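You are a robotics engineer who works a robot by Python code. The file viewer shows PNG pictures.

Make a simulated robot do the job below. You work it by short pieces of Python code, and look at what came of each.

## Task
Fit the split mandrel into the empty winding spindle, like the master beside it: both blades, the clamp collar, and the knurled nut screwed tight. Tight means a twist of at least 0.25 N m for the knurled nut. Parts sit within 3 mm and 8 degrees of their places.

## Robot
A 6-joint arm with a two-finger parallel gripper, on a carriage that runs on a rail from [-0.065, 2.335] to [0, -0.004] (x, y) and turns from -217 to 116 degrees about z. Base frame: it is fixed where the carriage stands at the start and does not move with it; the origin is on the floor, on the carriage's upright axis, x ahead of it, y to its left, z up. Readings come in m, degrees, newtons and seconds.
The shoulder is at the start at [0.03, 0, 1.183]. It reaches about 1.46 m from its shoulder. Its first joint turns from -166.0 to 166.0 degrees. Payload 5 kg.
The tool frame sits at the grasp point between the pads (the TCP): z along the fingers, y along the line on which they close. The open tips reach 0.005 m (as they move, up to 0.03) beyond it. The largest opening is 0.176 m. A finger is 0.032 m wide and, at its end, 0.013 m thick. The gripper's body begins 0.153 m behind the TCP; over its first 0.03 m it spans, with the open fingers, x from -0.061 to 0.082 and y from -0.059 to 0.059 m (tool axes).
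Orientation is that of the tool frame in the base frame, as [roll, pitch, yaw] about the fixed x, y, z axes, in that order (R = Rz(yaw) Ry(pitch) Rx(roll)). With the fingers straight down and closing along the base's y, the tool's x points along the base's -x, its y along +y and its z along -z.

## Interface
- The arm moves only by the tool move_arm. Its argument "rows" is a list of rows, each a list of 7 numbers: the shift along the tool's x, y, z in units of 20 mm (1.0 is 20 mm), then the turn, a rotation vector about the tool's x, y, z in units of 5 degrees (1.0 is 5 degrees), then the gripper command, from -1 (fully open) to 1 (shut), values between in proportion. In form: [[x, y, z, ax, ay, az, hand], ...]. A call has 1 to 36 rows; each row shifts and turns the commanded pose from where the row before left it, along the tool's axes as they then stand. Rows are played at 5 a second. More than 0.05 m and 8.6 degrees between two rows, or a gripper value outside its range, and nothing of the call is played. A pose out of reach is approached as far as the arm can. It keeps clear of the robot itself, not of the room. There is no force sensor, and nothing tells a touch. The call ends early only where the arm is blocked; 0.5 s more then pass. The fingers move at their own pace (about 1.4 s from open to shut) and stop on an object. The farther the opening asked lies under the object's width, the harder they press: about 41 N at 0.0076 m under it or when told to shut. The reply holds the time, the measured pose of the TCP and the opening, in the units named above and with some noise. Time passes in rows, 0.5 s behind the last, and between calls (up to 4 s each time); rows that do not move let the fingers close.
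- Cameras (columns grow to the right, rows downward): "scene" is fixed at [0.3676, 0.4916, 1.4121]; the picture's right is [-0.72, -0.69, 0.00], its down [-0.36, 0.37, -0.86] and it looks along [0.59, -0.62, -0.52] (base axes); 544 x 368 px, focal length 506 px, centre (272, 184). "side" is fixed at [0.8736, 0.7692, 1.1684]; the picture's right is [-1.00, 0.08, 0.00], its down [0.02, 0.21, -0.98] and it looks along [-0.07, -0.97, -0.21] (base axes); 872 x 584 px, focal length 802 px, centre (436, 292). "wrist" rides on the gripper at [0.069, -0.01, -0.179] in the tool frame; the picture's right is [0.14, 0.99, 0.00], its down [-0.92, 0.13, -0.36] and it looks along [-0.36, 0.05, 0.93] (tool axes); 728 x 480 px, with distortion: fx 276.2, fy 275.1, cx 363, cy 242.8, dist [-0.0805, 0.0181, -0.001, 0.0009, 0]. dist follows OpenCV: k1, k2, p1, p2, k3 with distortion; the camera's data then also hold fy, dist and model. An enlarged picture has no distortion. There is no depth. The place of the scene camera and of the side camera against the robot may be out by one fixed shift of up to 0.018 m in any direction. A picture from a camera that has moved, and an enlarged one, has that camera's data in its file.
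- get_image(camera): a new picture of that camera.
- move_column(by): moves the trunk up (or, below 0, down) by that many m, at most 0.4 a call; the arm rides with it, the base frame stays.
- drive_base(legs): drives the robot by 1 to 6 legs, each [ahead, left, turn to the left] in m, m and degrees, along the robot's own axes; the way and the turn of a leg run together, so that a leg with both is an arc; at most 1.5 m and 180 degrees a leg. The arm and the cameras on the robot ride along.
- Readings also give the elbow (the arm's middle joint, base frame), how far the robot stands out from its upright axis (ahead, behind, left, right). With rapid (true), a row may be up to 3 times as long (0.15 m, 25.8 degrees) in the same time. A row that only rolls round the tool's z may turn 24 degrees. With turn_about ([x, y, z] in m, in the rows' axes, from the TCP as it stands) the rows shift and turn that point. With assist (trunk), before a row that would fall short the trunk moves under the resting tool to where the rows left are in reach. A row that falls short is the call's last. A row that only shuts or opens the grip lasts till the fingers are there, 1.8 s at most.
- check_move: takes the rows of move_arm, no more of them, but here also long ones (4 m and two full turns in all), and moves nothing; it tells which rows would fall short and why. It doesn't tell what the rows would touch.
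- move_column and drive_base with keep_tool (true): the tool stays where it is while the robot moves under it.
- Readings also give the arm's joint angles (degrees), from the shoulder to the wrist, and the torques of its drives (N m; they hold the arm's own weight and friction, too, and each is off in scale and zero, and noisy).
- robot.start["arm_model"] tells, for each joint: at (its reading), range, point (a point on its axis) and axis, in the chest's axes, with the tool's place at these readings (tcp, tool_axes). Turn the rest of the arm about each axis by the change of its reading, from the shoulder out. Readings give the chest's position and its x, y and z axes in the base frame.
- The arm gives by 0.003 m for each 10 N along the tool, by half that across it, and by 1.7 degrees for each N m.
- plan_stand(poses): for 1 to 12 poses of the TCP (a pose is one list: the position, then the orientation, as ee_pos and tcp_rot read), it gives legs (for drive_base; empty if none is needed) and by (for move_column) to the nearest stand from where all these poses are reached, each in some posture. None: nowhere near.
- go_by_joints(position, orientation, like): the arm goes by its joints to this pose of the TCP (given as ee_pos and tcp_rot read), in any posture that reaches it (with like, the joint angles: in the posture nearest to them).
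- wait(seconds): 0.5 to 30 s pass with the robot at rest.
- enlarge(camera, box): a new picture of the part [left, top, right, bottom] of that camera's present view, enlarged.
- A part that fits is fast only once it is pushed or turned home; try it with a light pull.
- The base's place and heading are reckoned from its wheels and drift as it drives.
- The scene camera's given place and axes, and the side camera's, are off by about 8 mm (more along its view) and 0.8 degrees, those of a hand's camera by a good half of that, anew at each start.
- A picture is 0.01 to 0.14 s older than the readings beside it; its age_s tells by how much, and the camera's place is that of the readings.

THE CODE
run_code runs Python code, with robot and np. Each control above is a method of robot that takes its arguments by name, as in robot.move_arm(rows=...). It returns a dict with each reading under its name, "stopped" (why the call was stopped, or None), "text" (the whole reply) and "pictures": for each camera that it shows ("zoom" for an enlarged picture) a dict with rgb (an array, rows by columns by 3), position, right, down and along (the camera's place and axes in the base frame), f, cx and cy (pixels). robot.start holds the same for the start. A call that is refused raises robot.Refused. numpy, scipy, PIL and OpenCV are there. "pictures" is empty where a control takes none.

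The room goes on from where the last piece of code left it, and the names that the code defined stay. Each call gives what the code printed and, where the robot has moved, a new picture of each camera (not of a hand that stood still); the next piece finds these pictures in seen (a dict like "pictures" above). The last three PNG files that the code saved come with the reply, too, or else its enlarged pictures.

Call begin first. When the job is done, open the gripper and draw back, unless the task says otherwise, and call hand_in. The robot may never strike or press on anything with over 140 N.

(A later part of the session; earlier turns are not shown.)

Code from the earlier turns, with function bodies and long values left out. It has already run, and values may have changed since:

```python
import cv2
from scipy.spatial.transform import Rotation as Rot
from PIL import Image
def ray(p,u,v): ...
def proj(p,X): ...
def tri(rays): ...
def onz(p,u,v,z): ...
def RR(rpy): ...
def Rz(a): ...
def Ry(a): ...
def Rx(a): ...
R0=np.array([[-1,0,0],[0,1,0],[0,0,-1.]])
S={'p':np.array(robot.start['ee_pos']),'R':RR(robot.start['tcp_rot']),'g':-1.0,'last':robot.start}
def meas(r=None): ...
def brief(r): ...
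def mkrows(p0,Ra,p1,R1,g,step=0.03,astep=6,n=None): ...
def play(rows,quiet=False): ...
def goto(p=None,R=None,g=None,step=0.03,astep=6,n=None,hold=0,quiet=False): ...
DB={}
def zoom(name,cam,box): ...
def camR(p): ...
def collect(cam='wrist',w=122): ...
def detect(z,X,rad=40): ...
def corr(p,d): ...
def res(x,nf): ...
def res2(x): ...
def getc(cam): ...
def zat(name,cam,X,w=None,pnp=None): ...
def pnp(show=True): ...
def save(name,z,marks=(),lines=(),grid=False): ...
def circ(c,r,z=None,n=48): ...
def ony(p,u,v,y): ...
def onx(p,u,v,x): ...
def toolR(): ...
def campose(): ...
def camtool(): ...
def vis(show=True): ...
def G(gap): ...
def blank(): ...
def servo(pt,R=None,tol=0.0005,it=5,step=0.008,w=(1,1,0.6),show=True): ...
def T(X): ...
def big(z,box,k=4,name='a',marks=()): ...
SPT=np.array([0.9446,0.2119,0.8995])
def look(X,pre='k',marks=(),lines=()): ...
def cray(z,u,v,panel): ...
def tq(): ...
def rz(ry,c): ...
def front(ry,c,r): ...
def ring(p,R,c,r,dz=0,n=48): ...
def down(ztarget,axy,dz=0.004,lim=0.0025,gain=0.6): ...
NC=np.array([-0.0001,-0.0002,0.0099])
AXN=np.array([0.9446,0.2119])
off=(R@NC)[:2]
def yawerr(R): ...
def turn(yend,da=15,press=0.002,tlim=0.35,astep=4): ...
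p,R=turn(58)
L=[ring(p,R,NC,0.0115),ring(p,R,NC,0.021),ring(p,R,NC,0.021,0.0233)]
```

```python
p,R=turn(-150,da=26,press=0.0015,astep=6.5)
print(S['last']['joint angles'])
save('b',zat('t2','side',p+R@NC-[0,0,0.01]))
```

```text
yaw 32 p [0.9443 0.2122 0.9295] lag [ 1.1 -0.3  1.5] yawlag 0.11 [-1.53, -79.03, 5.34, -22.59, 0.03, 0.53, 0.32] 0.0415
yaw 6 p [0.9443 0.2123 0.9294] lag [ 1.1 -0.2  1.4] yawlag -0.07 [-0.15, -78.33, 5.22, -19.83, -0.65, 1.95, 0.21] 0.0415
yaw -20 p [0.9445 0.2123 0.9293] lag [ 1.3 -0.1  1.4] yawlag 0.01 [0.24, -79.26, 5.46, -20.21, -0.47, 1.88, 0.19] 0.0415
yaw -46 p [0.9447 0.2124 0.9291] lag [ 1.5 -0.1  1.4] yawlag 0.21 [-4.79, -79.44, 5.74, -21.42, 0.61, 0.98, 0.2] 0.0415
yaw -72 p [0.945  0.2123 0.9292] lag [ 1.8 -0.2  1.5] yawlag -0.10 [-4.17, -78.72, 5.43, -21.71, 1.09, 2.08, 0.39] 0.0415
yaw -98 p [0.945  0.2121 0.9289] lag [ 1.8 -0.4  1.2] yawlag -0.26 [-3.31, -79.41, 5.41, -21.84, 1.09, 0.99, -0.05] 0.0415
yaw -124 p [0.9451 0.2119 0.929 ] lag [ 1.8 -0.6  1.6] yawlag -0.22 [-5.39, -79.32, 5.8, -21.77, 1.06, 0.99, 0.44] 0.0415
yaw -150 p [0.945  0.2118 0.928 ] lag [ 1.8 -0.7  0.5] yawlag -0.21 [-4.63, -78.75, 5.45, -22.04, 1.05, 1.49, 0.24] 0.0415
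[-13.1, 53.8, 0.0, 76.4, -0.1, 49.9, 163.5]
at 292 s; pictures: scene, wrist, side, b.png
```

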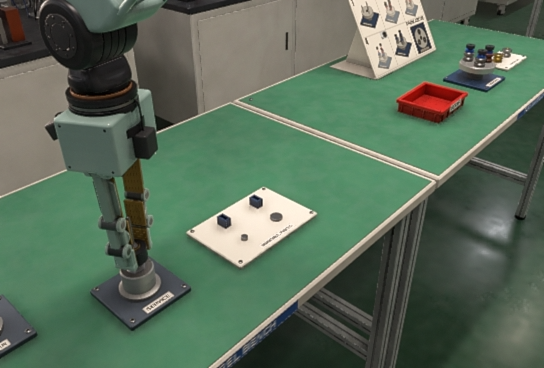

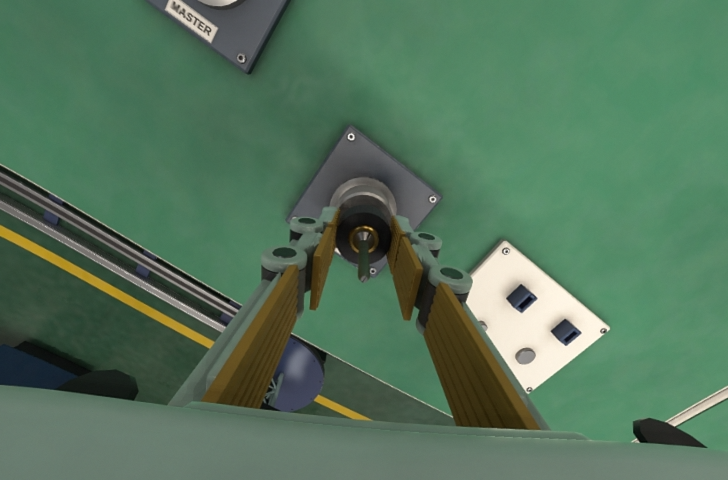

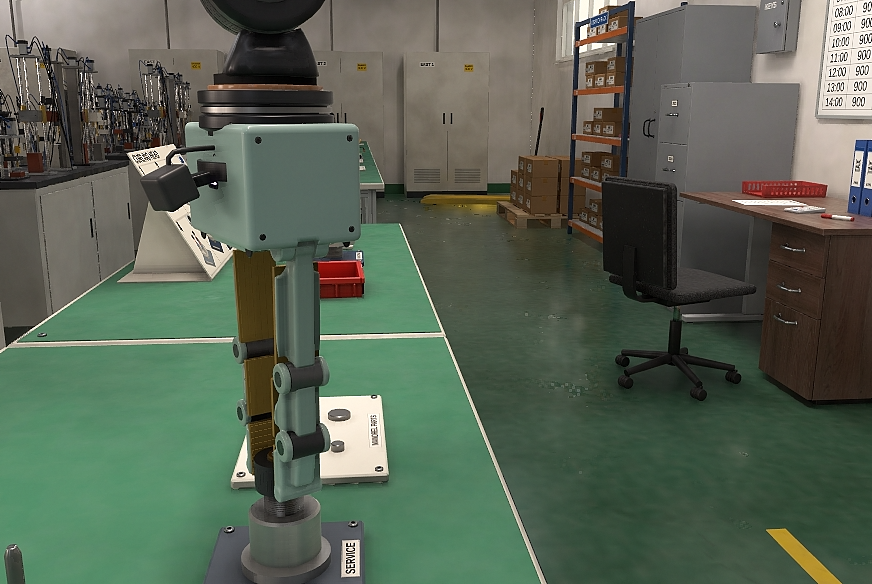

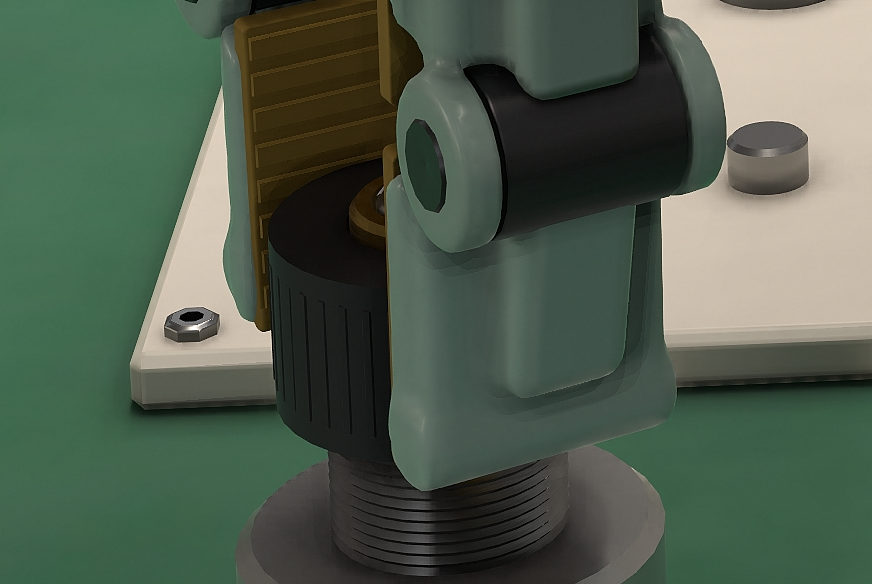

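```python
p,R=vis()
goto(S['p']+[0,0,0.004],step=0.001,hold=2,quiet=True);p2,R=vis();print('pull: rose',(p2[2]-p[2])*1000,tq())
goto(S['p']+[0,0,-0.0025],step=0.001,hold=1,quiet=True)
def nutz(name='t'):
    z=zat(name,'side',np.array([0.9446,0.2119,0.905]));return z
def rewind(to=178,gap=0.066):
    goto(g=G(gap),n=1,hold=2,quiet=True);print('gap',S['last']['finger_gap'])
    assert S['last']['finger_gap']>gap-0.004
    n=int(np.ceil((to-S['yaw'])/16));d=(to-S['yaw'])/n
    play([[0,0,0,0,0,-d/5,S['g']]]*n+[[0,0,0,0,0,0,S['g']]]*2,quiet=True);S['yaw']=float(to)
    print(S['last']['tcp_rot'],S['last']['joint angles'])
rewind(90)
z=nutz();save('a',z,lines=[circ(SPT,0.021,0.9188)])
p,R=vis()
```

```text
vis [0.945  0.2118 0.928 ] minus cmd [ 1.78 -0.69  0.51] rot err [-0.24  0.01 -0.21] minus ee [ 0.6 -0.5 -1. ]
vis [0.9451 0.2117 0.9282] minus cmd [ 1.88 -0.8  -3.3 ] rot err [-0.2   0.11 -0.23] minus ee [ 0.7 -0.6 -0.8]
pull: rose 0.18941701461572258 [-1.01, -90.75, 5.37, -28.93, -0.09, 0.1, 0.25]
gap 0.0654
[179.7, -0.1, -90.0] [-13.1, 53.8, 0.0, 76.2, -0.1, 50.2, -76.8]
vis [0.9441 0.2124 0.9297] minus cmd [ 0.88 -0.12  0.67] rot err [-0.12  0.26  0.06] minus ee [-0.4 -0.2  0.2]
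at 299 s; pictures: scene, wrist, side, a.png
```

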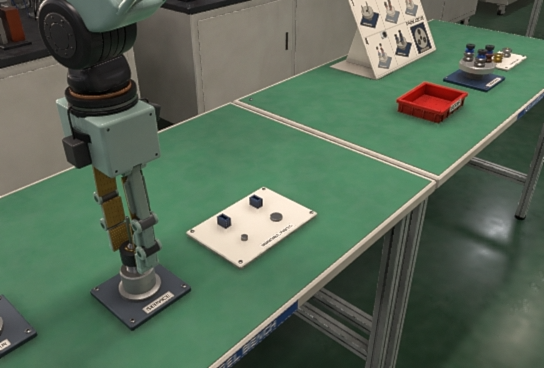

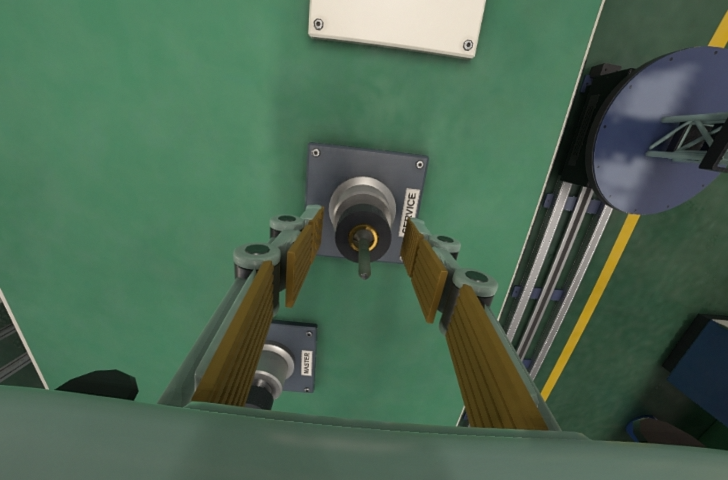

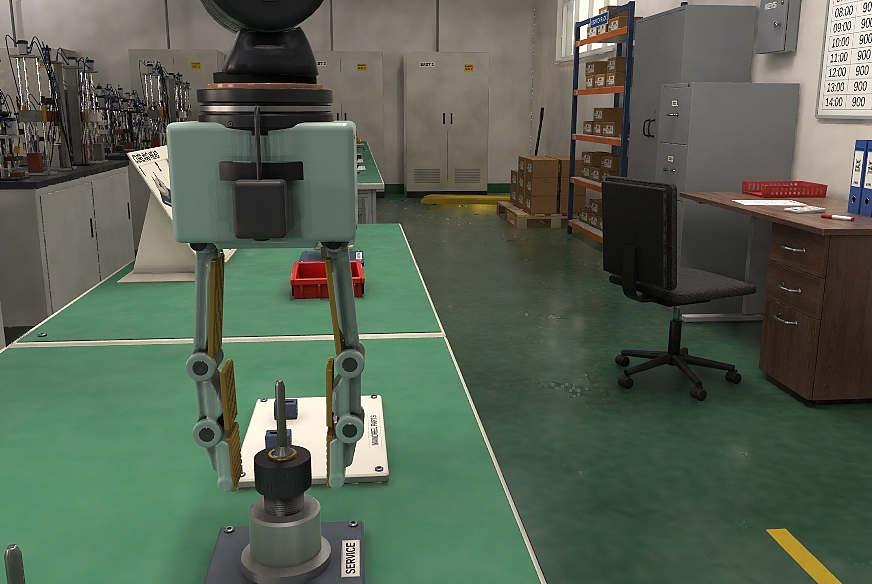

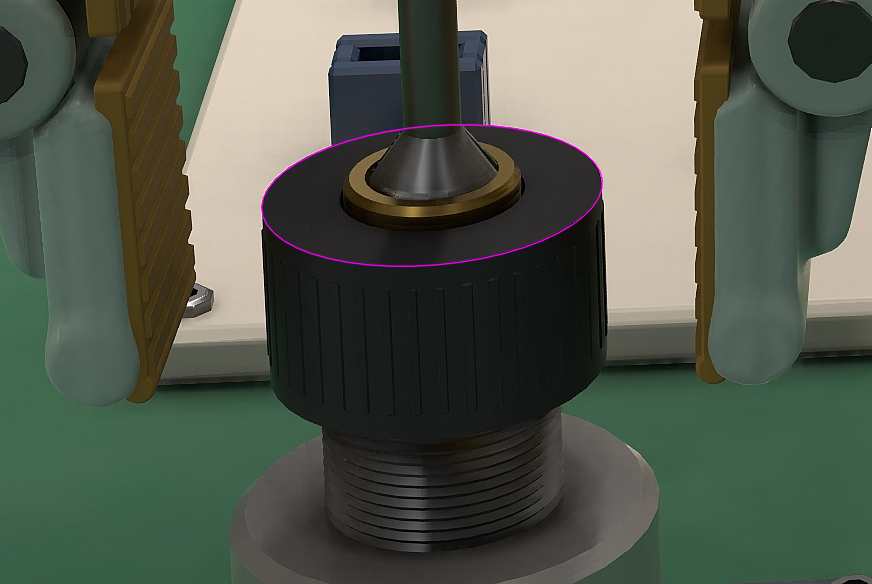

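```python
S['nz']=0.9188
def regrip():
    rewind(178)
    servo([0.9448,0.2116,S['nz']+0.009],tol=0.0005,it=4,show=False);vis()
    play([[0,0,0,0,0,0,G(g)] for g in (0.055,0.046,0.041,0.033)]+[[0,0,0,0,0,0,G(0.033)]]*2,quiet=True);vis()
    print('gap',S['last']['finger_gap'],tq())
def turn2(yend,da=26,astep=6.5,tlim=0.5,ylim=1.0,hold=1):
    while S['yaw']>yend+1e-6:
        y0=S['yaw'];S['yaw']=max(yend,y0-da);dzz=0.0015*(y0-S['yaw'])/360
        goto(S['p']-[0,0,dzz],Rz(S['yaw'])@R0,astep=astep,hold=hold,quiet=True);S['nz']-=dzz
        t=tq();ye=yawerr(meas()[1])
        print('yaw',S['yaw'],'nz %.4f'%S['nz'],'yawlag %.2f'%ye,t,S['last']['finger_gap'])
        if abs(t[-1]-0.3)>tlim or ye>ylim: print('resist');return False
    return True
for k in range(2):
    regrip()
    ok=turn2(-150);vis()
    if not ok: break
if ok: rewind(90)
z=nutz();save('a',z,lines=[circ(SPT,0.021,S['nz'])])
```

```text
gap 0.0654
[-179.9, 0.0, -1.8] [-13.1, 53.7, 0.0, 76.5, 0.1, 49.9, -165.2]
vis [0.9443 0.2105 0.9282] minus cmd [ 0.59 -1.55  0.88] rot err [ 0.02 -0.02 -0.04] minus ee [ 1.  -0.8  1. ]
vis [0.9443 0.2115 0.9281] minus cmd [ 0.59 -0.56  0.82] rot err [ 0.08 -0.02 -0.01] minus ee [-0.1 -0.1  0.4]
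gap 0.0416 [0.6, -79.49, 5.14, -22.8, -0.56, 0.28, 0.3]
yaw 152.0 nz 0.9187 yawlag -0.00 [2.83, -81.64, 5.36, -25.44, -0.92, -0.41, 0.28] 0.0416
yaw 126.0 nz 0.9186 yawlag 0.10 [0.31, -79.21, 5.59, -23.05, -0.46, 0.4, 0.19] 0.0416
yaw 100.0 nz 0.9185 yawlag -0.20 [2.9, -79.65, 5.57, -24.02, -1.02, -0.44, 0.31] 0.0416
yaw 74.0 nz 0.9184 yawlag -0.20 [-1.05, -79.24, 5.93, -23.12, 0.05, 0.62, 0.25] 0.0416
yaw 48.0 nz 0.9183 yawlag 0.20 [-0.19, -76.54, 5.37, -23.46, -1.08, 2.79, 0.64] 0.0416
yaw 22.0 nz 0.9181 yawlag 0.00 [-1.41, -79.52, 5.62, -22.63, -0.09, 0.34, 0.16] 0.0416
yaw -4.0 nz 0.9180 yawlag 0.10 [-0.59, -79.72, 4.97, -22.16, 0.01, 0.23, 0.32] 0.0416
yaw -30.0 nz 0.9179 yawlag -0.10 [-1.87, -85.26, 5.77, -25.74, 0.03, 0.09, 0.25] 0.0416
yaw -56.0 nz 0.9178 yawlag -0.20 [-2.04, -88.46, 5.26, -27.55, -0.11, -0.19, 0.22] 0.0416
yaw -82.0 nz 0.9177 yawlag -0.20 [-1.0, -89.08, 5.26, -28.52, 0.48, -0.29, 0.21] 0.0416
yaw -108.0 nz 0.9176 yawlag 0.10 [-1.39, -89.02, 5.71, -28.73, 0.22, -0.39, 0.35] 0.0416
yaw -134.0 nz 0.9175 yawlag 0.10 [-2.23, -89.97, 5.13, -30.78, 0.5, -1.62, 0.29] 0.0416
yaw -150 nz 0.9174 yawlag -0.10 [-2.79, -89.08, 5.42, -32.65, 0.55, -1.58, 0.24] 0.0413
vis [0.9448 0.2116 0.9263] minus cmd [ 1.01 -0.4   0.41] rot err [-0.34  0.32 -0.08] minus ee [ 1.1 -1.3 -0.2]
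gap 0.0657
[-180.0, 0.0, -1.9] [-13.1, 53.8, 0.0, 76.5, 0.1, 49.7, -165.2]
vis [0.9445 0.2115 0.9259] minus cmd [ 0.67 -0.64  1.85] rot err [ 0.01 -0.04 -0.03] minus ee [-0.2 -1.6 -0.1]
vis [0.9445 0.2115 0.9259] minus cmd [ 0.68 -0.59  1.86] rot err [-0.02 -0.02 -0.02] minus ee [-0.1 -1.7 -0.1]
gap 0.0415 [-1.62, -79.04, 5.88, -22.91, -0.05, 0.38, 0.25]
yaw 152.0 nz 0.9173 yawlag 0.10 [-1.02, -79.9, 5.51, -23.37, -0.58, 0.03, 0.25] 0.0415
yaw 126.0 nz 0.9172 yawlag 0.10 [0.16, -79.25, 5.54, -23.28, -0.65, 0.03, 0.25] 0.0415
yaw 100.0 nz 0.9171 yawlag -0.10 [-0.15, -80.25, 5.28, -22.75, -0.56, 0.18, 0.15] 0.0415
yaw 74.0 nz 0.9170 yawlag -0.40 [-0.14, -78.48, 5.6, -21.14, -0.22, 2.08, 0.24] 0.0415
yaw 48.0 nz 0.9169 yawlag 0.10 [2.62, -82.29, 4.82, -26.13, -0.95, -0.68, 0.23] 0.0415
yaw 22.0 nz 0.9168 yawlag 0.00 [1.46, -82.47, 5.49, -26.39, -0.77, -0.62, 0.29] 0.0415
yaw -4.0 nz 0.9167 yawlag -0.10 [-0.72, -80.1, 5.37, -23.63, 0.08, 0.17, 0.28] 0.0415
yaw -30.0 nz 0.9166 yawlag 0.10 [-1.36, -85.44, 5.71, -25.84, -0.11, 0.1, 0.27] 0.0415
yaw -56.0 nz 0.9165 yawlag 0.00 [-1.19, -85.21, 5.15, -26.93, 0.02, 0.01, 0.22] 0.0415
yaw -82.0 nz 0.9163 yawlag 0.20 [-1.69, -88.62, 5.7, -27.83, 0.09, -0.05, 0.33] 0.0415
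yaw -108.0 nz 0.9162 yawlag -0.20 [-1.46, -88.51, 5.44, -28.25, -0.17, -0.54, 0.27] 0.0415
yaw -134.0 nz 0.9161 yawlag -0.20 [-0.99, -90.14, 5.43, -26.9, 0.14, -1.24, 0.11] 0.0415
yaw -150 nz 0.9161 yawlag 0.10 [-3.44, -90.14, 5.62, -30.25, 0.37, -2.68, 0.24] 0.0415
vis [0.945  0.2116 0.9241] minus cmd [ 1.11 -0.55  1.45] rot err [-0.21  0.31  0.02] minus ee [1.5 0.4 0.2]
gap 0.0656
[-180.0, 0.1, -89.9] [-13.0, 53.9, 0.0, 76.5, 0.0, 49.5, -77.1]
at 353 s; pictures: scene, wrist, side, a.png
```

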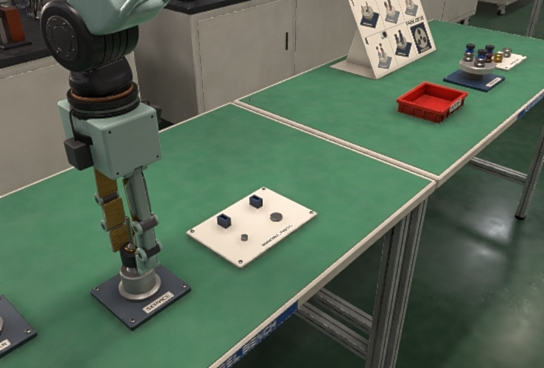

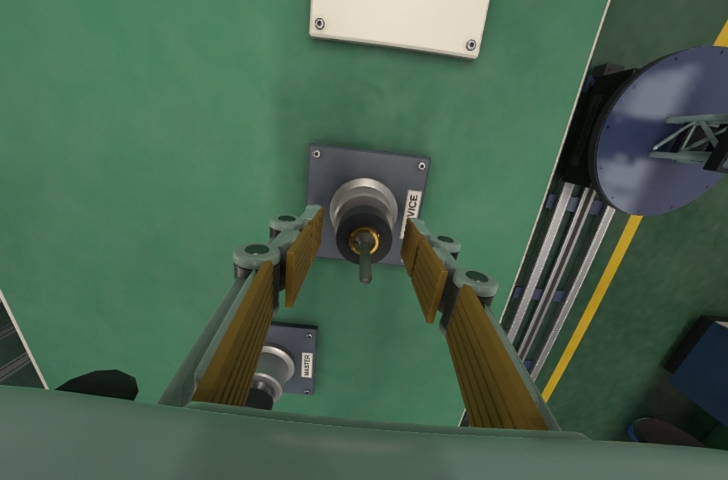

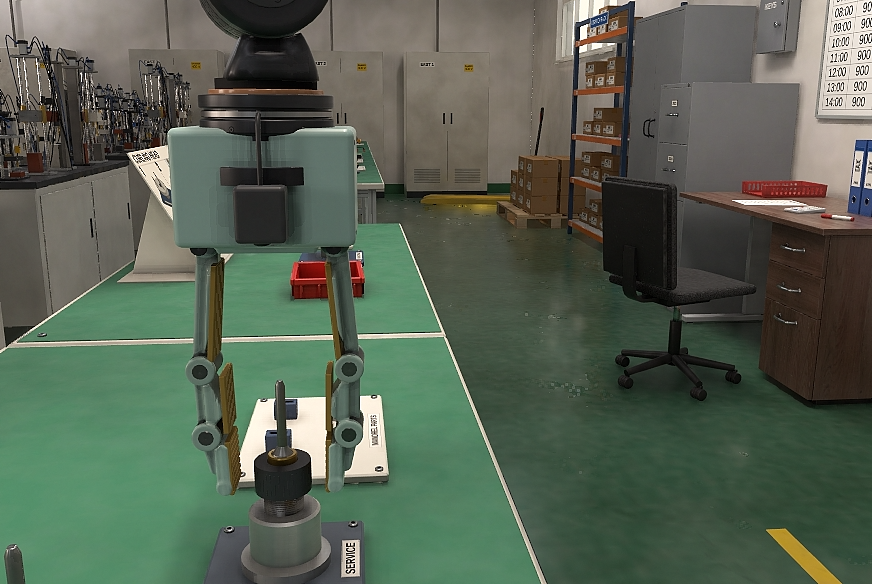

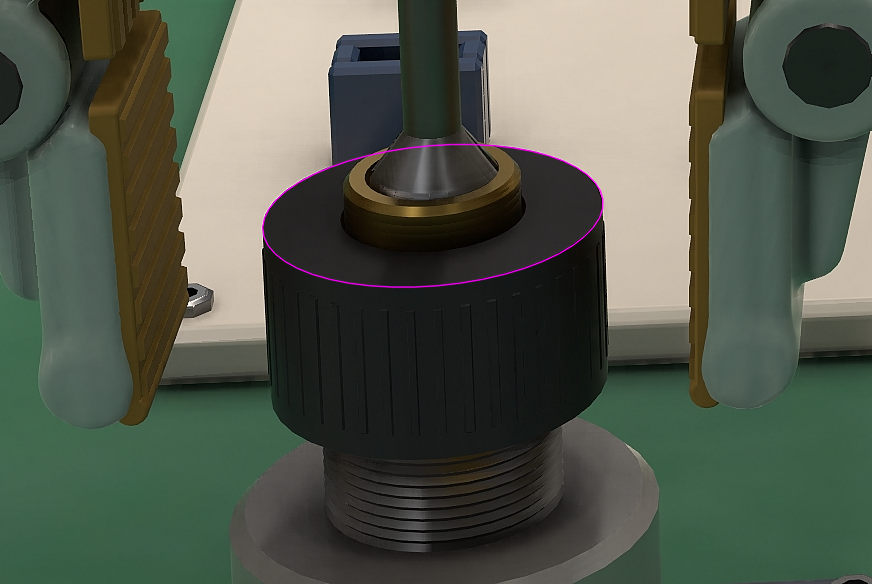

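```python
def turn2(yend,da=26,astep=6.5,tlim=0.5,ylim=1.0,hold=1):
    while S['yaw']>yend+1e-6:
        y0=S['yaw'];S['yaw']=max(yend,y0-da);dzz=0.0015*(y0-S['yaw'])/360
        extra=0.0004 if tq()[1]<-84 else 0
        goto(S['p']-[0,0,dzz+extra],Rz(S['yaw'])@R0,astep=astep,hold=hold,quiet=True);S['nz']-=dzz
        t=tq();ye=yawerr(meas()[1])
        print('yaw',S['yaw'],'nz %.4f'%S['nz'],'yawlag %.2f'%ye,t,S['last']['finger_gap'])
        if abs(t[-1]-0.3)>tlim or ye>ylim: print('resist');return False
    return True
regrip()
ok=turn2(-150,da=13,astep=4.4,ylim=0.8);vis()
if ok: rewind(90)
z=nutz();save('a',z,lines=[circ(SPT,0.021,S['nz'])])
```

```text
gap 0.0656
[-180.0, 0.0, -1.8] [-13.1, 53.9, 0.0, 76.4, -0.1, 49.6, -165.1]
vis [0.9451 0.2119 0.9247] minus cmd [ 1.32 -0.14  2.99] rot err [-0.1  -0.03  0.17] minus ee [-0.3 -0.1  1.5]
vis [0.9451 0.2115 0.9247] minus cmd [ 1.32 -0.48  3.  ] rot err [-0.09 -0.02  0.17] minus ee [-0.3 -0.2  1.5]
gap 0.0416 [-2.0, -79.92, 5.31, -22.58, -0.12, -0.17, 0.47]
yaw 165.0 nz 0.9160 yawlag 0.20 [-1.51, -79.9, 5.45, -23.74, 0.12, 0.53, 0.3] 0.0416
yaw 152.0 nz 0.9160 yawlag 0.20 [-1.67, -79.84, 5.58, -23.19, -0.38, -0.02, 0.3] 0.0416
yaw 139.0 nz 0.9159 yawlag 0.20 [-1.66, -79.25, 5.32, -22.8, -0.11, 0.32, 0.18] 0.0416
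yaw 126.0 nz 0.9158 yawlag 0.20 [-1.01, -81.9, 5.53, -24.87, 0.02, 0.46, 0.21] 0.0416
yaw 113.0 nz 0.9158 yawlag 0.10 [-1.59, -87.92, 5.42, -27.4, -0.14, -0.02, 0.18] 0.0416
yaw 100.0 nz 0.9157 yawlag -0.10 [-1.47, -85.99, 5.44, -27.32, -0.2, 0.1, 0.14] 0.0416
yaw 87.0 nz 0.9157 yawlag 0.20 [-1.81, -85.28, 5.46, -26.56, -0.37, -0.38, 0.3] 0.0416
yaw 74.0 nz 0.9156 yawlag 0.30 [-1.79, -79.51, 5.77, -24.03, -0.28, -0.08, 0.29] 0.0416
yaw 61.0 nz 0.9156 yawlag 0.20 [-1.61, -76.87, 5.65, -22.1, 0.08, 0.16, 0.24] 0.0416
yaw 48.0 nz 0.9155 yawlag 0.20 [-1.23, -76.99, 5.58, -21.11, 0.11, 0.01, 0.29] 0.0416
yaw 35.0 nz 0.9155 yawlag 0.00 [-1.36, -77.12, 4.92, -20.99, 0.08, 0.25, 0.23] 0.0416
yaw 22.0 nz 0.9154 yawlag 0.40 [-3.68, -77.47, 5.78, -24.09, 0.5, -1.12, 0.29] 0.0416
yaw 9.0 nz 0.9154 yawlag 0.20 [-1.05, -76.67, 6.06, -21.83, -0.1, 0.69, 0.3] 0.0416
yaw -4.0 nz 0.9153 yawlag 0.10 [-1.22, -76.75, 5.72, -21.57, -0.08, 0.65, 0.23] 0.0416
yaw -17.0 nz 0.9153 yawlag 0.30 [0.93, -76.86, 5.1, -22.67, -0.58, -0.28, 0.36] 0.0416
yaw -30.0 nz 0.9152 yawlag 0.50 [-0.22, -78.83, 5.38, -22.44, -0.34, 0.9, 0.25] 0.0416
yaw -43.0 nz 0.9151 yawlag 0.50 [1.82, -80.18, 5.11, -24.13, -0.81, -0.26, 0.22] 0.0416
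yaw -56.0 nz 0.9151 yawlag 0.20 [-0.49, -79.25, 5.08, -23.44, 0.0, 0.68, 0.17] 0.0416
yaw -69.0 nz 0.9150 yawlag 0.20 [1.47, -77.55, 5.67, -23.94, -0.98, -0.58, 0.33] 0.0416
yaw -82.0 nz 0.9150 yawlag 0.40 [2.22, -77.49, 5.58, -23.02, -1.05, -0.79, 0.28] 0.0416
yaw -95.0 nz 0.9149 yawlag 0.30 [0.2, -79.05, 5.63, -21.34, -0.36, 1.84, 0.16] 0.0416
yaw -108.0 nz 0.9149 yawlag 0.50 [1.18, -79.19, 5.11, -20.39, -0.44, 1.69, 0.22] 0.0416
yaw -121.0 nz 0.9148 yawlag 0.40 [-0.37, -79.51, 5.61, -22.09, -0.04, 0.6, 0.38] 0.0416
yaw -134.0 nz 0.9148 yawlag 0.10 [-0.67, -79.37, 5.48, -22.56, 0.09, 0.39, 0.34] 0.0416
yaw -147.0 nz 0.9147 yawlag 0.20 [0.53, -77.81, 5.27, -23.1, -0.67, -0.48, 0.3] 0.0416
yaw -150 nz 0.9147 yawlag 0.20 [-0.33, -79.48, 5.2, -22.43, -0.39, 0.27, 0.41] 0.0416
vis [0.9451 0.2118 0.9226] minus cmd [ 1.3  -0.19  3.51] rot err [-0.1  -0.27  0.21] minus ee [ 0.7 -1.   0.6]
gap 0.0661
[-179.9, 0.1, -89.8] [-13.0, 54.0, 0.0, 76.7, 0.1, 49.1, -77.3]
at 390 s; pictures: scene, wrist, side, a.png
```

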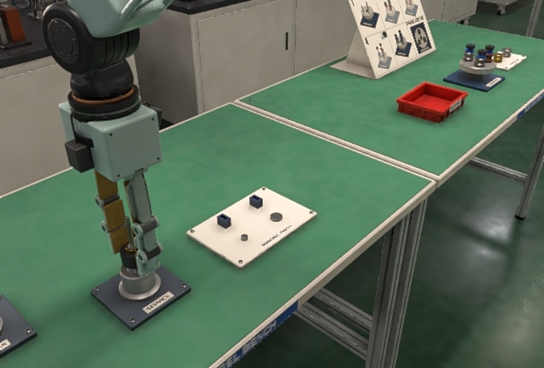

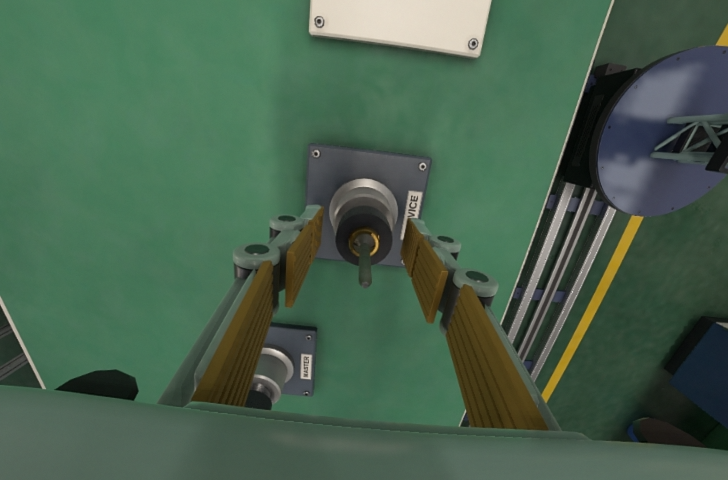

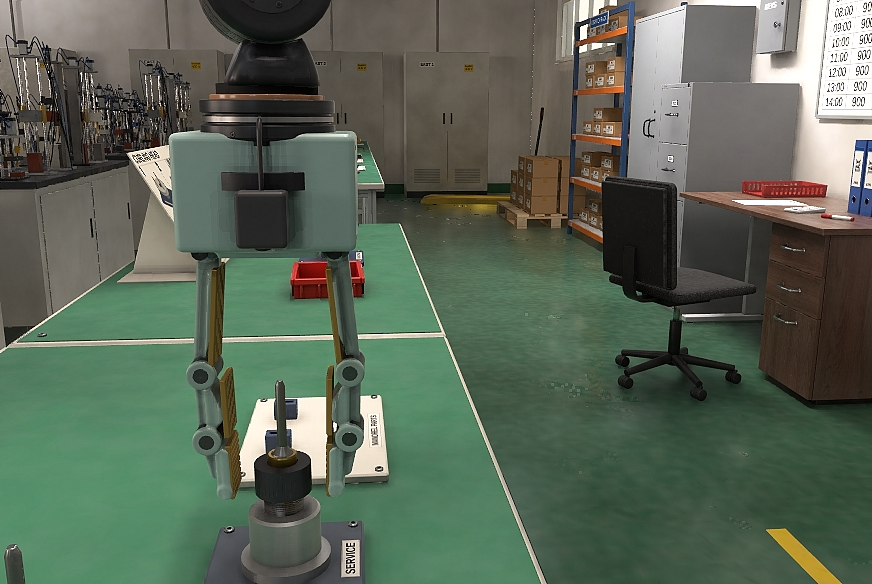

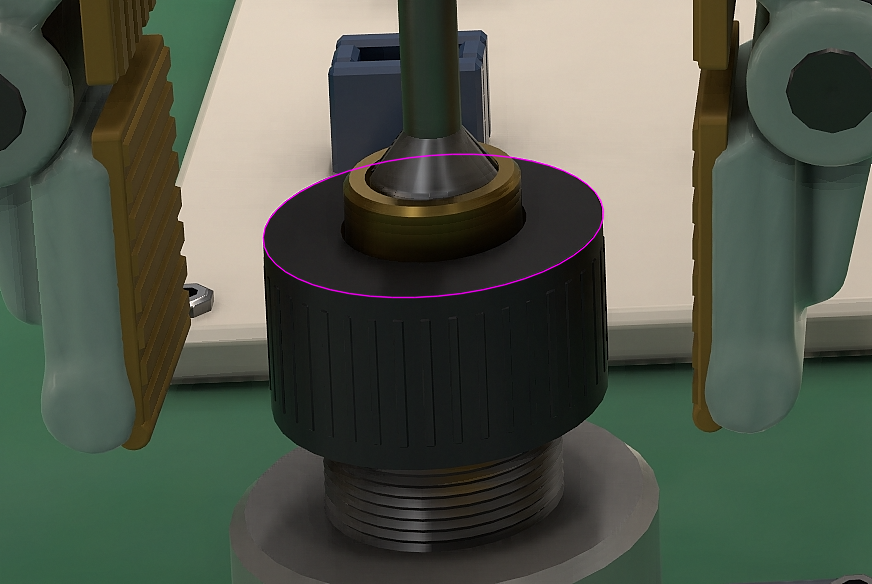

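```python
regrip()
ok=turn2(-150,da=6,astep=3,ylim=0.9,tlim=0.45);p,R=vis()
z=nutz();save('a',z,lines=[circ(SPT,0.021,S['nz'])])
```

```text
gap 0.0661
[-180.0, 0.1, -1.5] [-13.1, 54.1, 0.0, 76.4, 0.1, 49.5, -165.4]
vis [0.9448 0.2118 0.9237] minus cmd [ 0.55 -0.39  3.6 ] rot err [-0.02  0.04  0.19] minus ee [ 0.3 -1.   0.3]
vis [0.9448 0.2115 0.9237] minus cmd [ 0.55 -0.73  3.64] rot err [-0.03  0.04  0.19] minus ee [ 0.3 -1.   0.3]
gap 0.0416 [-2.56, -79.6, 5.32, -23.65, -0.07, 0.37, 0.25]
yaw 172.0 nz 0.9147 yawlag 0.40 [-3.61, -80.06, 5.53, -25.52, 0.64, -1.07, 0.3] 0.0416
yaw 166.0 nz 0.9146 yawlag 0.40 [-0.49, -82.09, 5.22, -24.61, -0.63, -0.11, 0.36] 0.0416
yaw 160.0 nz 0.9146 yawlag 0.40 [-0.71, -83.13, 5.04, -27.22, -0.03, -1.24, 0.26] 0.0416
yaw 154.0 nz 0.9146 yawlag 0.20 [-0.85, -81.55, 5.41, -25.77, 0.19, 0.69, 0.06] 0.0416
yaw 148.0 nz 0.9146 yawlag 0.60 [-0.1, -82.6, 5.55, -24.72, 0.0, 0.16, 0.3] 0.0416
yaw 142.0 nz 0.9145 yawlag 0.40 [-1.54, -82.99, 5.68, -24.62, -0.03, -0.12, 0.16] 0.0416
yaw 136.0 nz 0.9145 yawlag 0.30 [0.94, -84.21, 5.7, -27.12, -0.59, -0.43, 0.26] 0.0416
yaw 130.0 nz 0.9145 yawlag 0.10 [-0.72, -82.82, 5.32, -24.72, -0.18, -0.07, 0.3] 0.0416
yaw 124.0 nz 0.9145 yawlag 0.50 [-0.63, -82.47, 5.47, -24.85, -0.44, -0.25, 0.21] 0.0416
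yaw 118.0 nz 0.9144 yawlag 0.50 [2.24, -82.65, 5.14, -26.62, -1.05, -0.47, 0.38] 0.0416
yaw 112.0 nz 0.9144 yawlag 0.50 [2.94, -80.64, 5.45, -25.72, -1.09, -0.89, 0.22] 0.0416
yaw 106.0 nz 0.9144 yawlag 0.50 [2.45, -82.37, 5.15, -26.9, -1.05, -0.59, 0.29] 0.0416
yaw 100.0 nz 0.9144 yawlag 0.50 [2.94, -83.13, 5.49, -26.6, -1.05, -0.73, 0.36] 0.0416
yaw 94.0 nz 0.9143 yawlag 0.50 [2.31, -82.9, 5.65, -26.45, -1.12, -1.03, 0.3] 0.0416
yaw 88.0 nz 0.9143 yawlag 0.60 [1.44, -83.53, 5.49, -27.86, -0.55, -2.26, 0.24] 0.0416
yaw 82.0 nz 0.9143 yawlag 0.50 [-1.2, -84.7, 5.79, -28.01, -0.2, -0.86, 0.38] 0.0416
yaw 76.0 nz 0.9143 yawlag 0.70 [0.9, -83.32, 5.56, -28.7, -0.62, -1.87, 0.26] 0.0416
yaw 70.0 nz 0.9142 yawlag 0.50 [2.71, -81.51, 5.11, -25.24, -1.16, -1.23, 0.27] 0.0416
yaw 64.0 nz 0.9142 yawlag 0.60 [2.58, -82.98, 5.16, -26.23, -1.26, -0.91, 0.36] 0.0416
yaw 58.0 nz 0.9142 yawlag 0.70 [2.87, -82.59, 5.79, -26.47, -0.91, -0.66, 0.39] 0.0416
yaw 52.0 nz 0.9142 yawlag 0.70 [2.92, -82.89, 5.62, -25.79, -0.87, -0.95, 0.3] 0.0416
yaw 46.0 nz 0.9141 yawlag 0.70 [2.63, -82.95, 5.79, -25.9, -0.88, -0.91, 0.57] 0.0416
yaw 40.0 nz 0.9141 yawlag 0.90 [2.74, -82.56, 5.44, -26.17, -0.89, -0.78, 0.53] 0.0416
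resist
vis [0.9444 0.2119 0.9233] minus cmd [ 0.17 -0.27  4.64] rot err [0.01 0.05 0.99] minus ee [-0.2 -0.6  0.3]
at 414 s; pictures: scene, wrist, side, a.png
```

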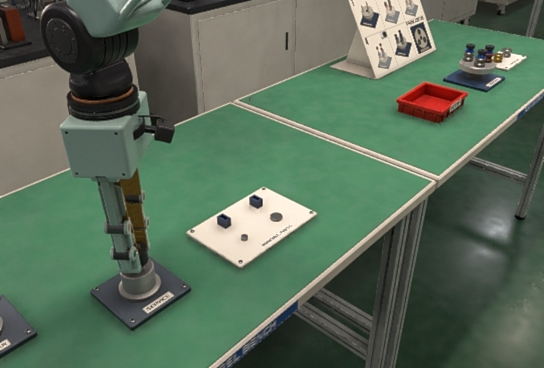

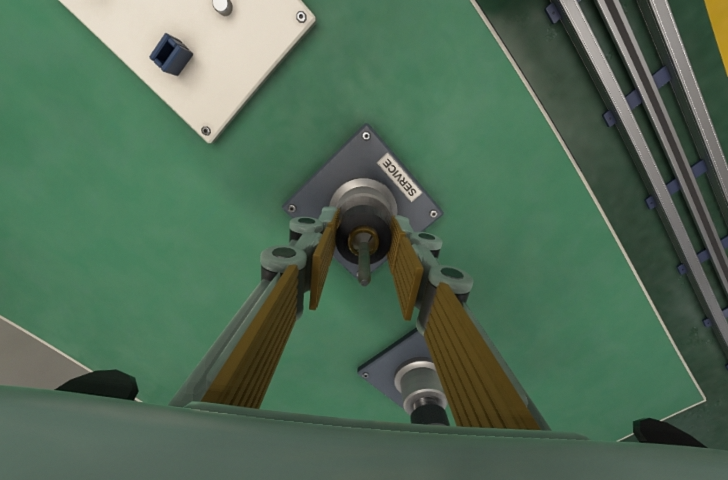

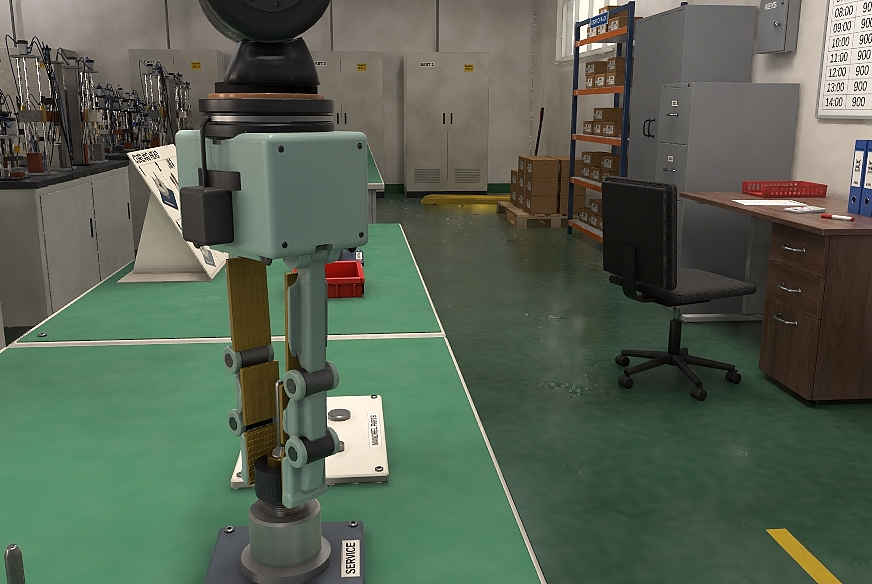

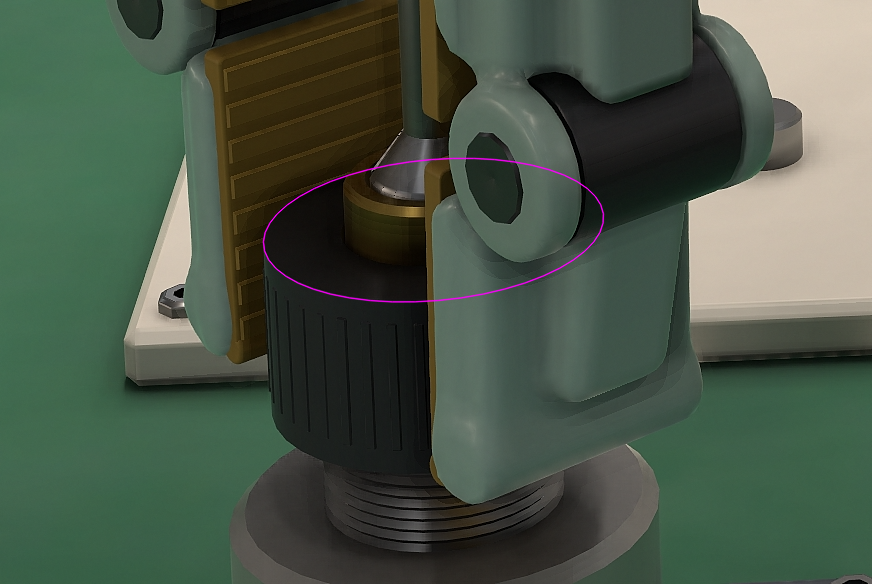

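```python
def avg7(n=5):
    v=[]
    for i in range(n):
        S['last']=robot.wait(seconds=0.5);v.append(tq()[-1])
    return np.round(np.mean(v),2),v
print(avg7())
for i in range(12):
    S['yaw']-=4;S['nz']-=0.0015*4/360
    goto(R=Rz(S['yaw'])@R0,astep=2,hold=1,quiet=True);t=tq();ye=yawerr(meas()[1])
    print('yaw',S['yaw'],'yawlag %.2f'%ye,t,S['last']['finger_gap'])
    if t[-1]>0.92 or ye>1.6: break
print(avg7());p,R=vis()
z=nutz();save('a',z,lines=[circ(SPT,0.021,S['nz'])])
```

```text
(np.float64(0.52), [0.53, 0.53, 0.53, 0.52, 0.48])
yaw 36.0 yawlag 1.10 [2.77, -82.98, 5.68, -26.68, -1.06, -0.74, 0.53] 0.0416
yaw 32.0 yawlag 0.80 [1.58, -83.51, 5.48, -26.13, -0.62, -0.94, 0.72] 0.0416
yaw 28.0 yawlag 1.00 [2.15, -83.07, 5.34, -27.42, -0.68, -0.77, 0.76] 0.0416
yaw 24.0 yawlag 1.10 [2.95, -83.33, 5.33, -27.1, -0.89, -1.05, 0.76] 0.0416
yaw 20.0 yawlag 1.00 [4.19, -83.12, 5.37, -27.96, -0.85, -1.13, 0.72] 0.0416
yaw 16.0 yawlag 1.10 [0.39, -82.46, 5.6, -24.94, -0.29, 0.12, 0.88] 0.0416
yaw 12.0 yawlag 1.40 [0.58, -83.1, 5.28, -24.79, -0.09, -0.19, 0.82] 0.0416
yaw 8.0 yawlag 1.00 [-0.68, -83.05, 5.39, -25.36, -0.14, -0.26, 0.76] 0.0419
yaw 4.0 yawlag 1.20 [-1.25, -82.18, 5.64, -24.86, 0.12, 0.24, 0.76] 0.0419
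yaw 0.0 yawlag 0.80 [-1.53, -82.26, 5.57, -24.91, 0.23, 0.38, 0.72] 0.0415
yaw -4.0 yawlag 0.60 [-1.35, -82.03, 5.68, -24.83, 0.4, 0.4, 0.45] 0.0412
yaw -8.0 yawlag 0.30 [-0.07, -79.71, 5.47, -22.48, -0.52, 0.43, 0.29] 0.0412
(np.float64(0.31), [0.19, 0.47, 0.26, 0.48, 0.13])
vis [0.945  0.2121 0.9236] minus cmd [ 0.77 -0.08  4.92] rot err [0.09 0.   0.35] minus ee [-0.9 -1.   0.2]
at 428 s; pictures: scene, wrist, side, a.png
```

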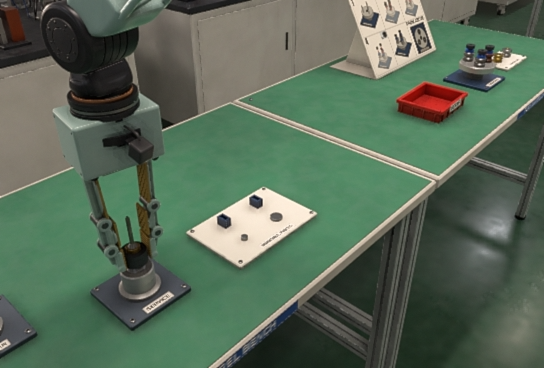

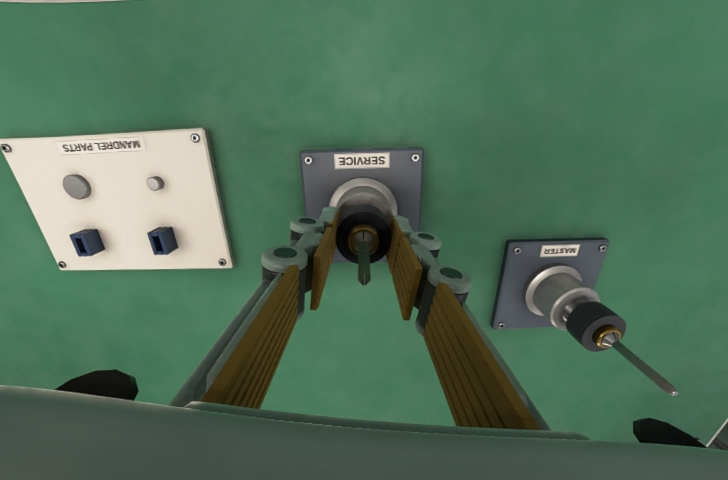

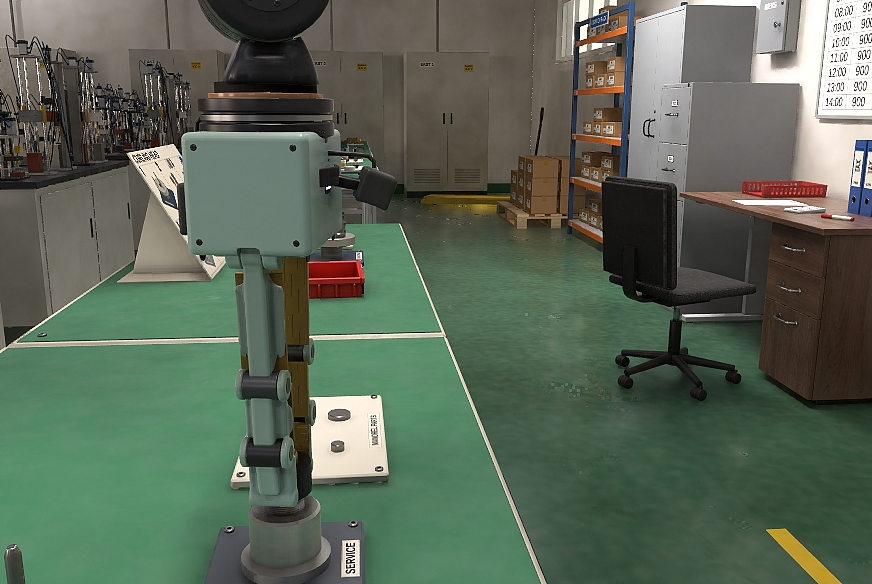

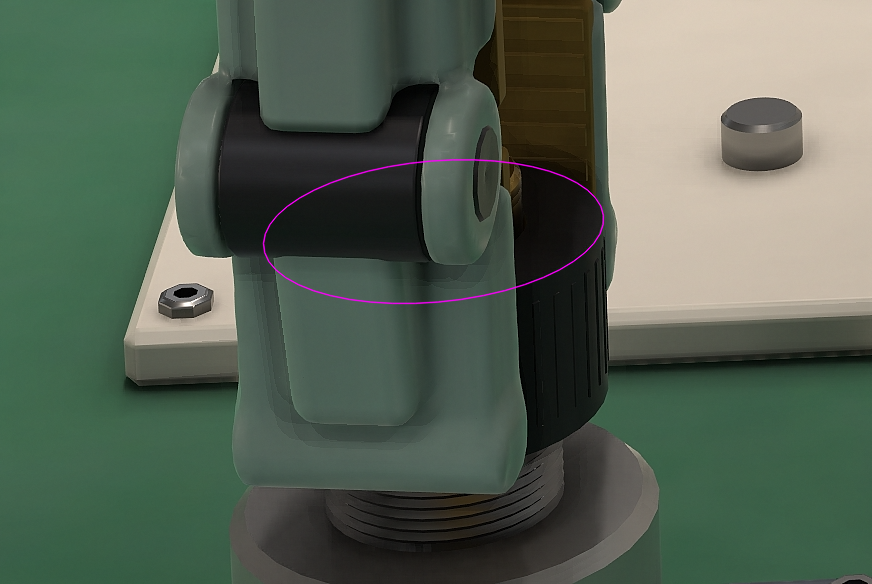

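```python
def strip(z,zc=0.902,a0=-180,a1=180,n=1440,r=0.0212):
    a=np.radians(np.linspace(a0,a1,n));zs=np.linspace(0.9135,0.891,90)
    X=np.stack([np.broadcast_to(SPT[0]+r*np.cos(a),(90,n)),np.broadcast_to(SPT[1]+r*np.sin(a),(90,n)),np.broadcast_to(zs[:,None],(90,n))],-1)
    d=X-z['position'];c=d@camR(z);u=z['cx']+z['f']*c[...,0]/c[...,2];v=z['cy']+z['f']*c[...,1]/c[...,2]
    im=cv2.remap(z['rgb'],u.astype(np.float32),v.astype(np.float32),cv2.INTER_CUBIC)
    return np.clip(255*(im/110.)**0.8,0,255).astype(np.uint8)
out=[]
def snap():
    a=nutz();b=zat('t3','scene',np.array([0.9446,0.2119,0.905]))
    out.append(np.hstack([strip(a,a0=125,a1=175,n=400),strip(b,a0=150,a1=230,n=640)]))
snap()
for i in range(5):
    S['yaw']-=3
    goto(R=Rz(S['yaw'])@R0,astep=1.5,hold=2,quiet=True);t=tq();ye=yawerr(meas()[1])
    print('yaw',S['yaw'],'yawlag %.2f'%ye,t,S['last']['finger_gap']);snap()
    if t[-1]>0.8: break
Image.fromarray(np.vstack(out)).save('a.png')
```

```text
yaw -11.0 yawlag 1.00 [-0.92, -79.38, 5.62, -22.46, 0.39, 0.0, 0.77] 0.0406
yaw -14.0 yawlag 1.20 [-1.25, -79.33, 5.7, -22.48, 0.4, 0.16, 0.86] 0.041
at 430 s; pictures: scene, wrist, side, a.png
```

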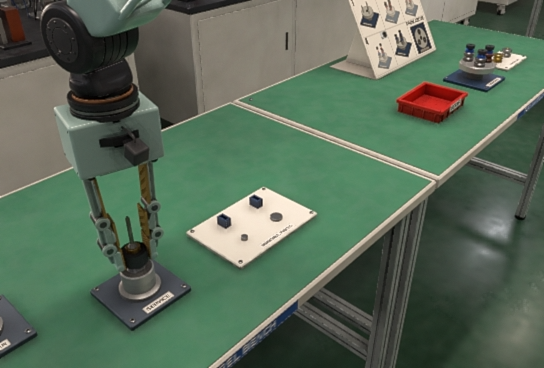

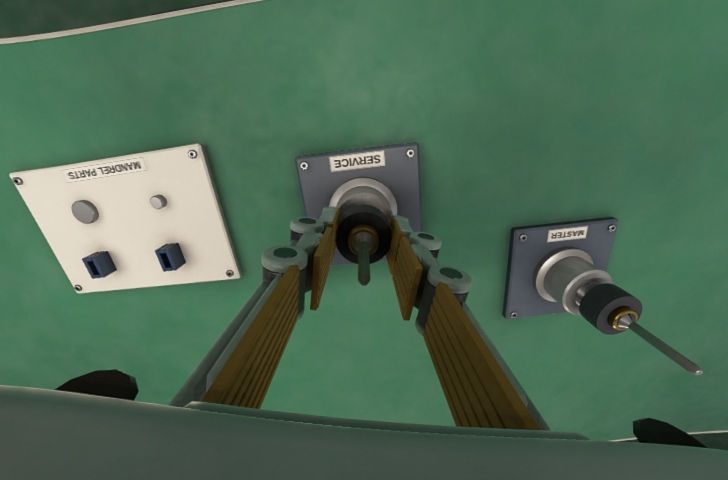

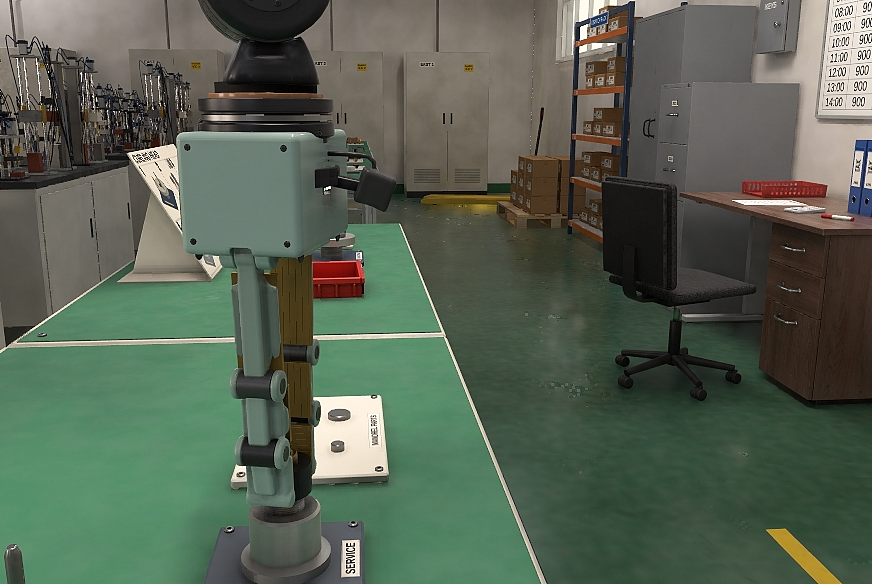

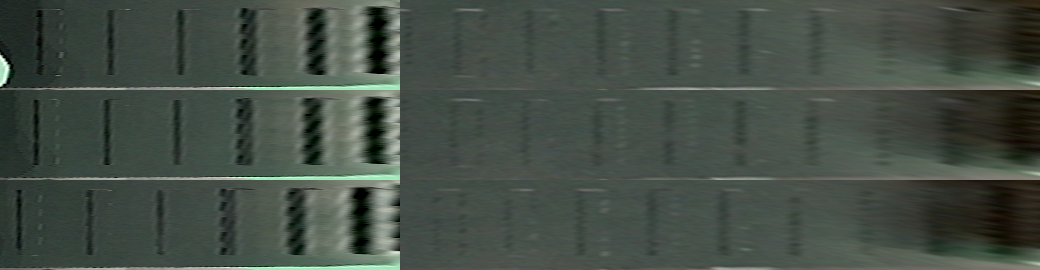

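```python
print(avg7())
goto(g=G(0.07),n=1,hold=4);print('free',avg7(),yawerr(meas()[1]));snap()
goto(S['p']+[0,0,0.125],step=0.012,hold=2);snap()
Image.fromarray(np.vstack(out)).save('a.png')
goto([0.826,0.1976,1.06],Ry(-12)@R0,g=G(0.12),hold=4);p,R=vis()
z=zat('fin','wrist',[SPT[0],SPT[1],0.905],pnp=S['d'])
Image.fromarray(np.hstack([z['rgb'][:,180:560],DB['ms3']['rgb'][:,180:560]])).save('b.png')
z=zat('fins','side',SPT+[0,0,0.03],w=220);save('c',z)
```

```text
(np.float64(0.61), [0.76, 0.64, 0.51, 0.51, 0.61])
t 433.8 pos [0.9457 0.2131 0.9233] rot [-180.0, 0.0, 166.2] gap 0.0699 | err mm [1.5 0.9 4.6] deg [-0.   0.   0.2] stopped None
free (np.float64(0.31), [0.32, 0.27, 0.36, 0.31, 0.29]) 0.19999999999999885
t 439.2 pos [0.9461 0.2116 1.0479] rot [-180.0, 0.0, 166.2] gap 0.0699 | err mm [ 1.9 -0.6  4.2] deg [-0.   0.   0.2] stopped None
t 441.0 pos [0.8283 0.1995 1.0666] rot [180.0, 12.2, -179.9] gap 0.12 | err mm [2.3 1.9 6.6] deg [ 0.  -0.2  0.1] stopped None
vis [0.8267 0.1984 1.0659] minus cmd [0.75 0.76 5.93] rot err [ 0.03 -0.12  0.24] minus ee [-1.6 -1.1 -0.7]
at 441 s; pictures: scene, wrist, side, a.png, b.png, c.png
```

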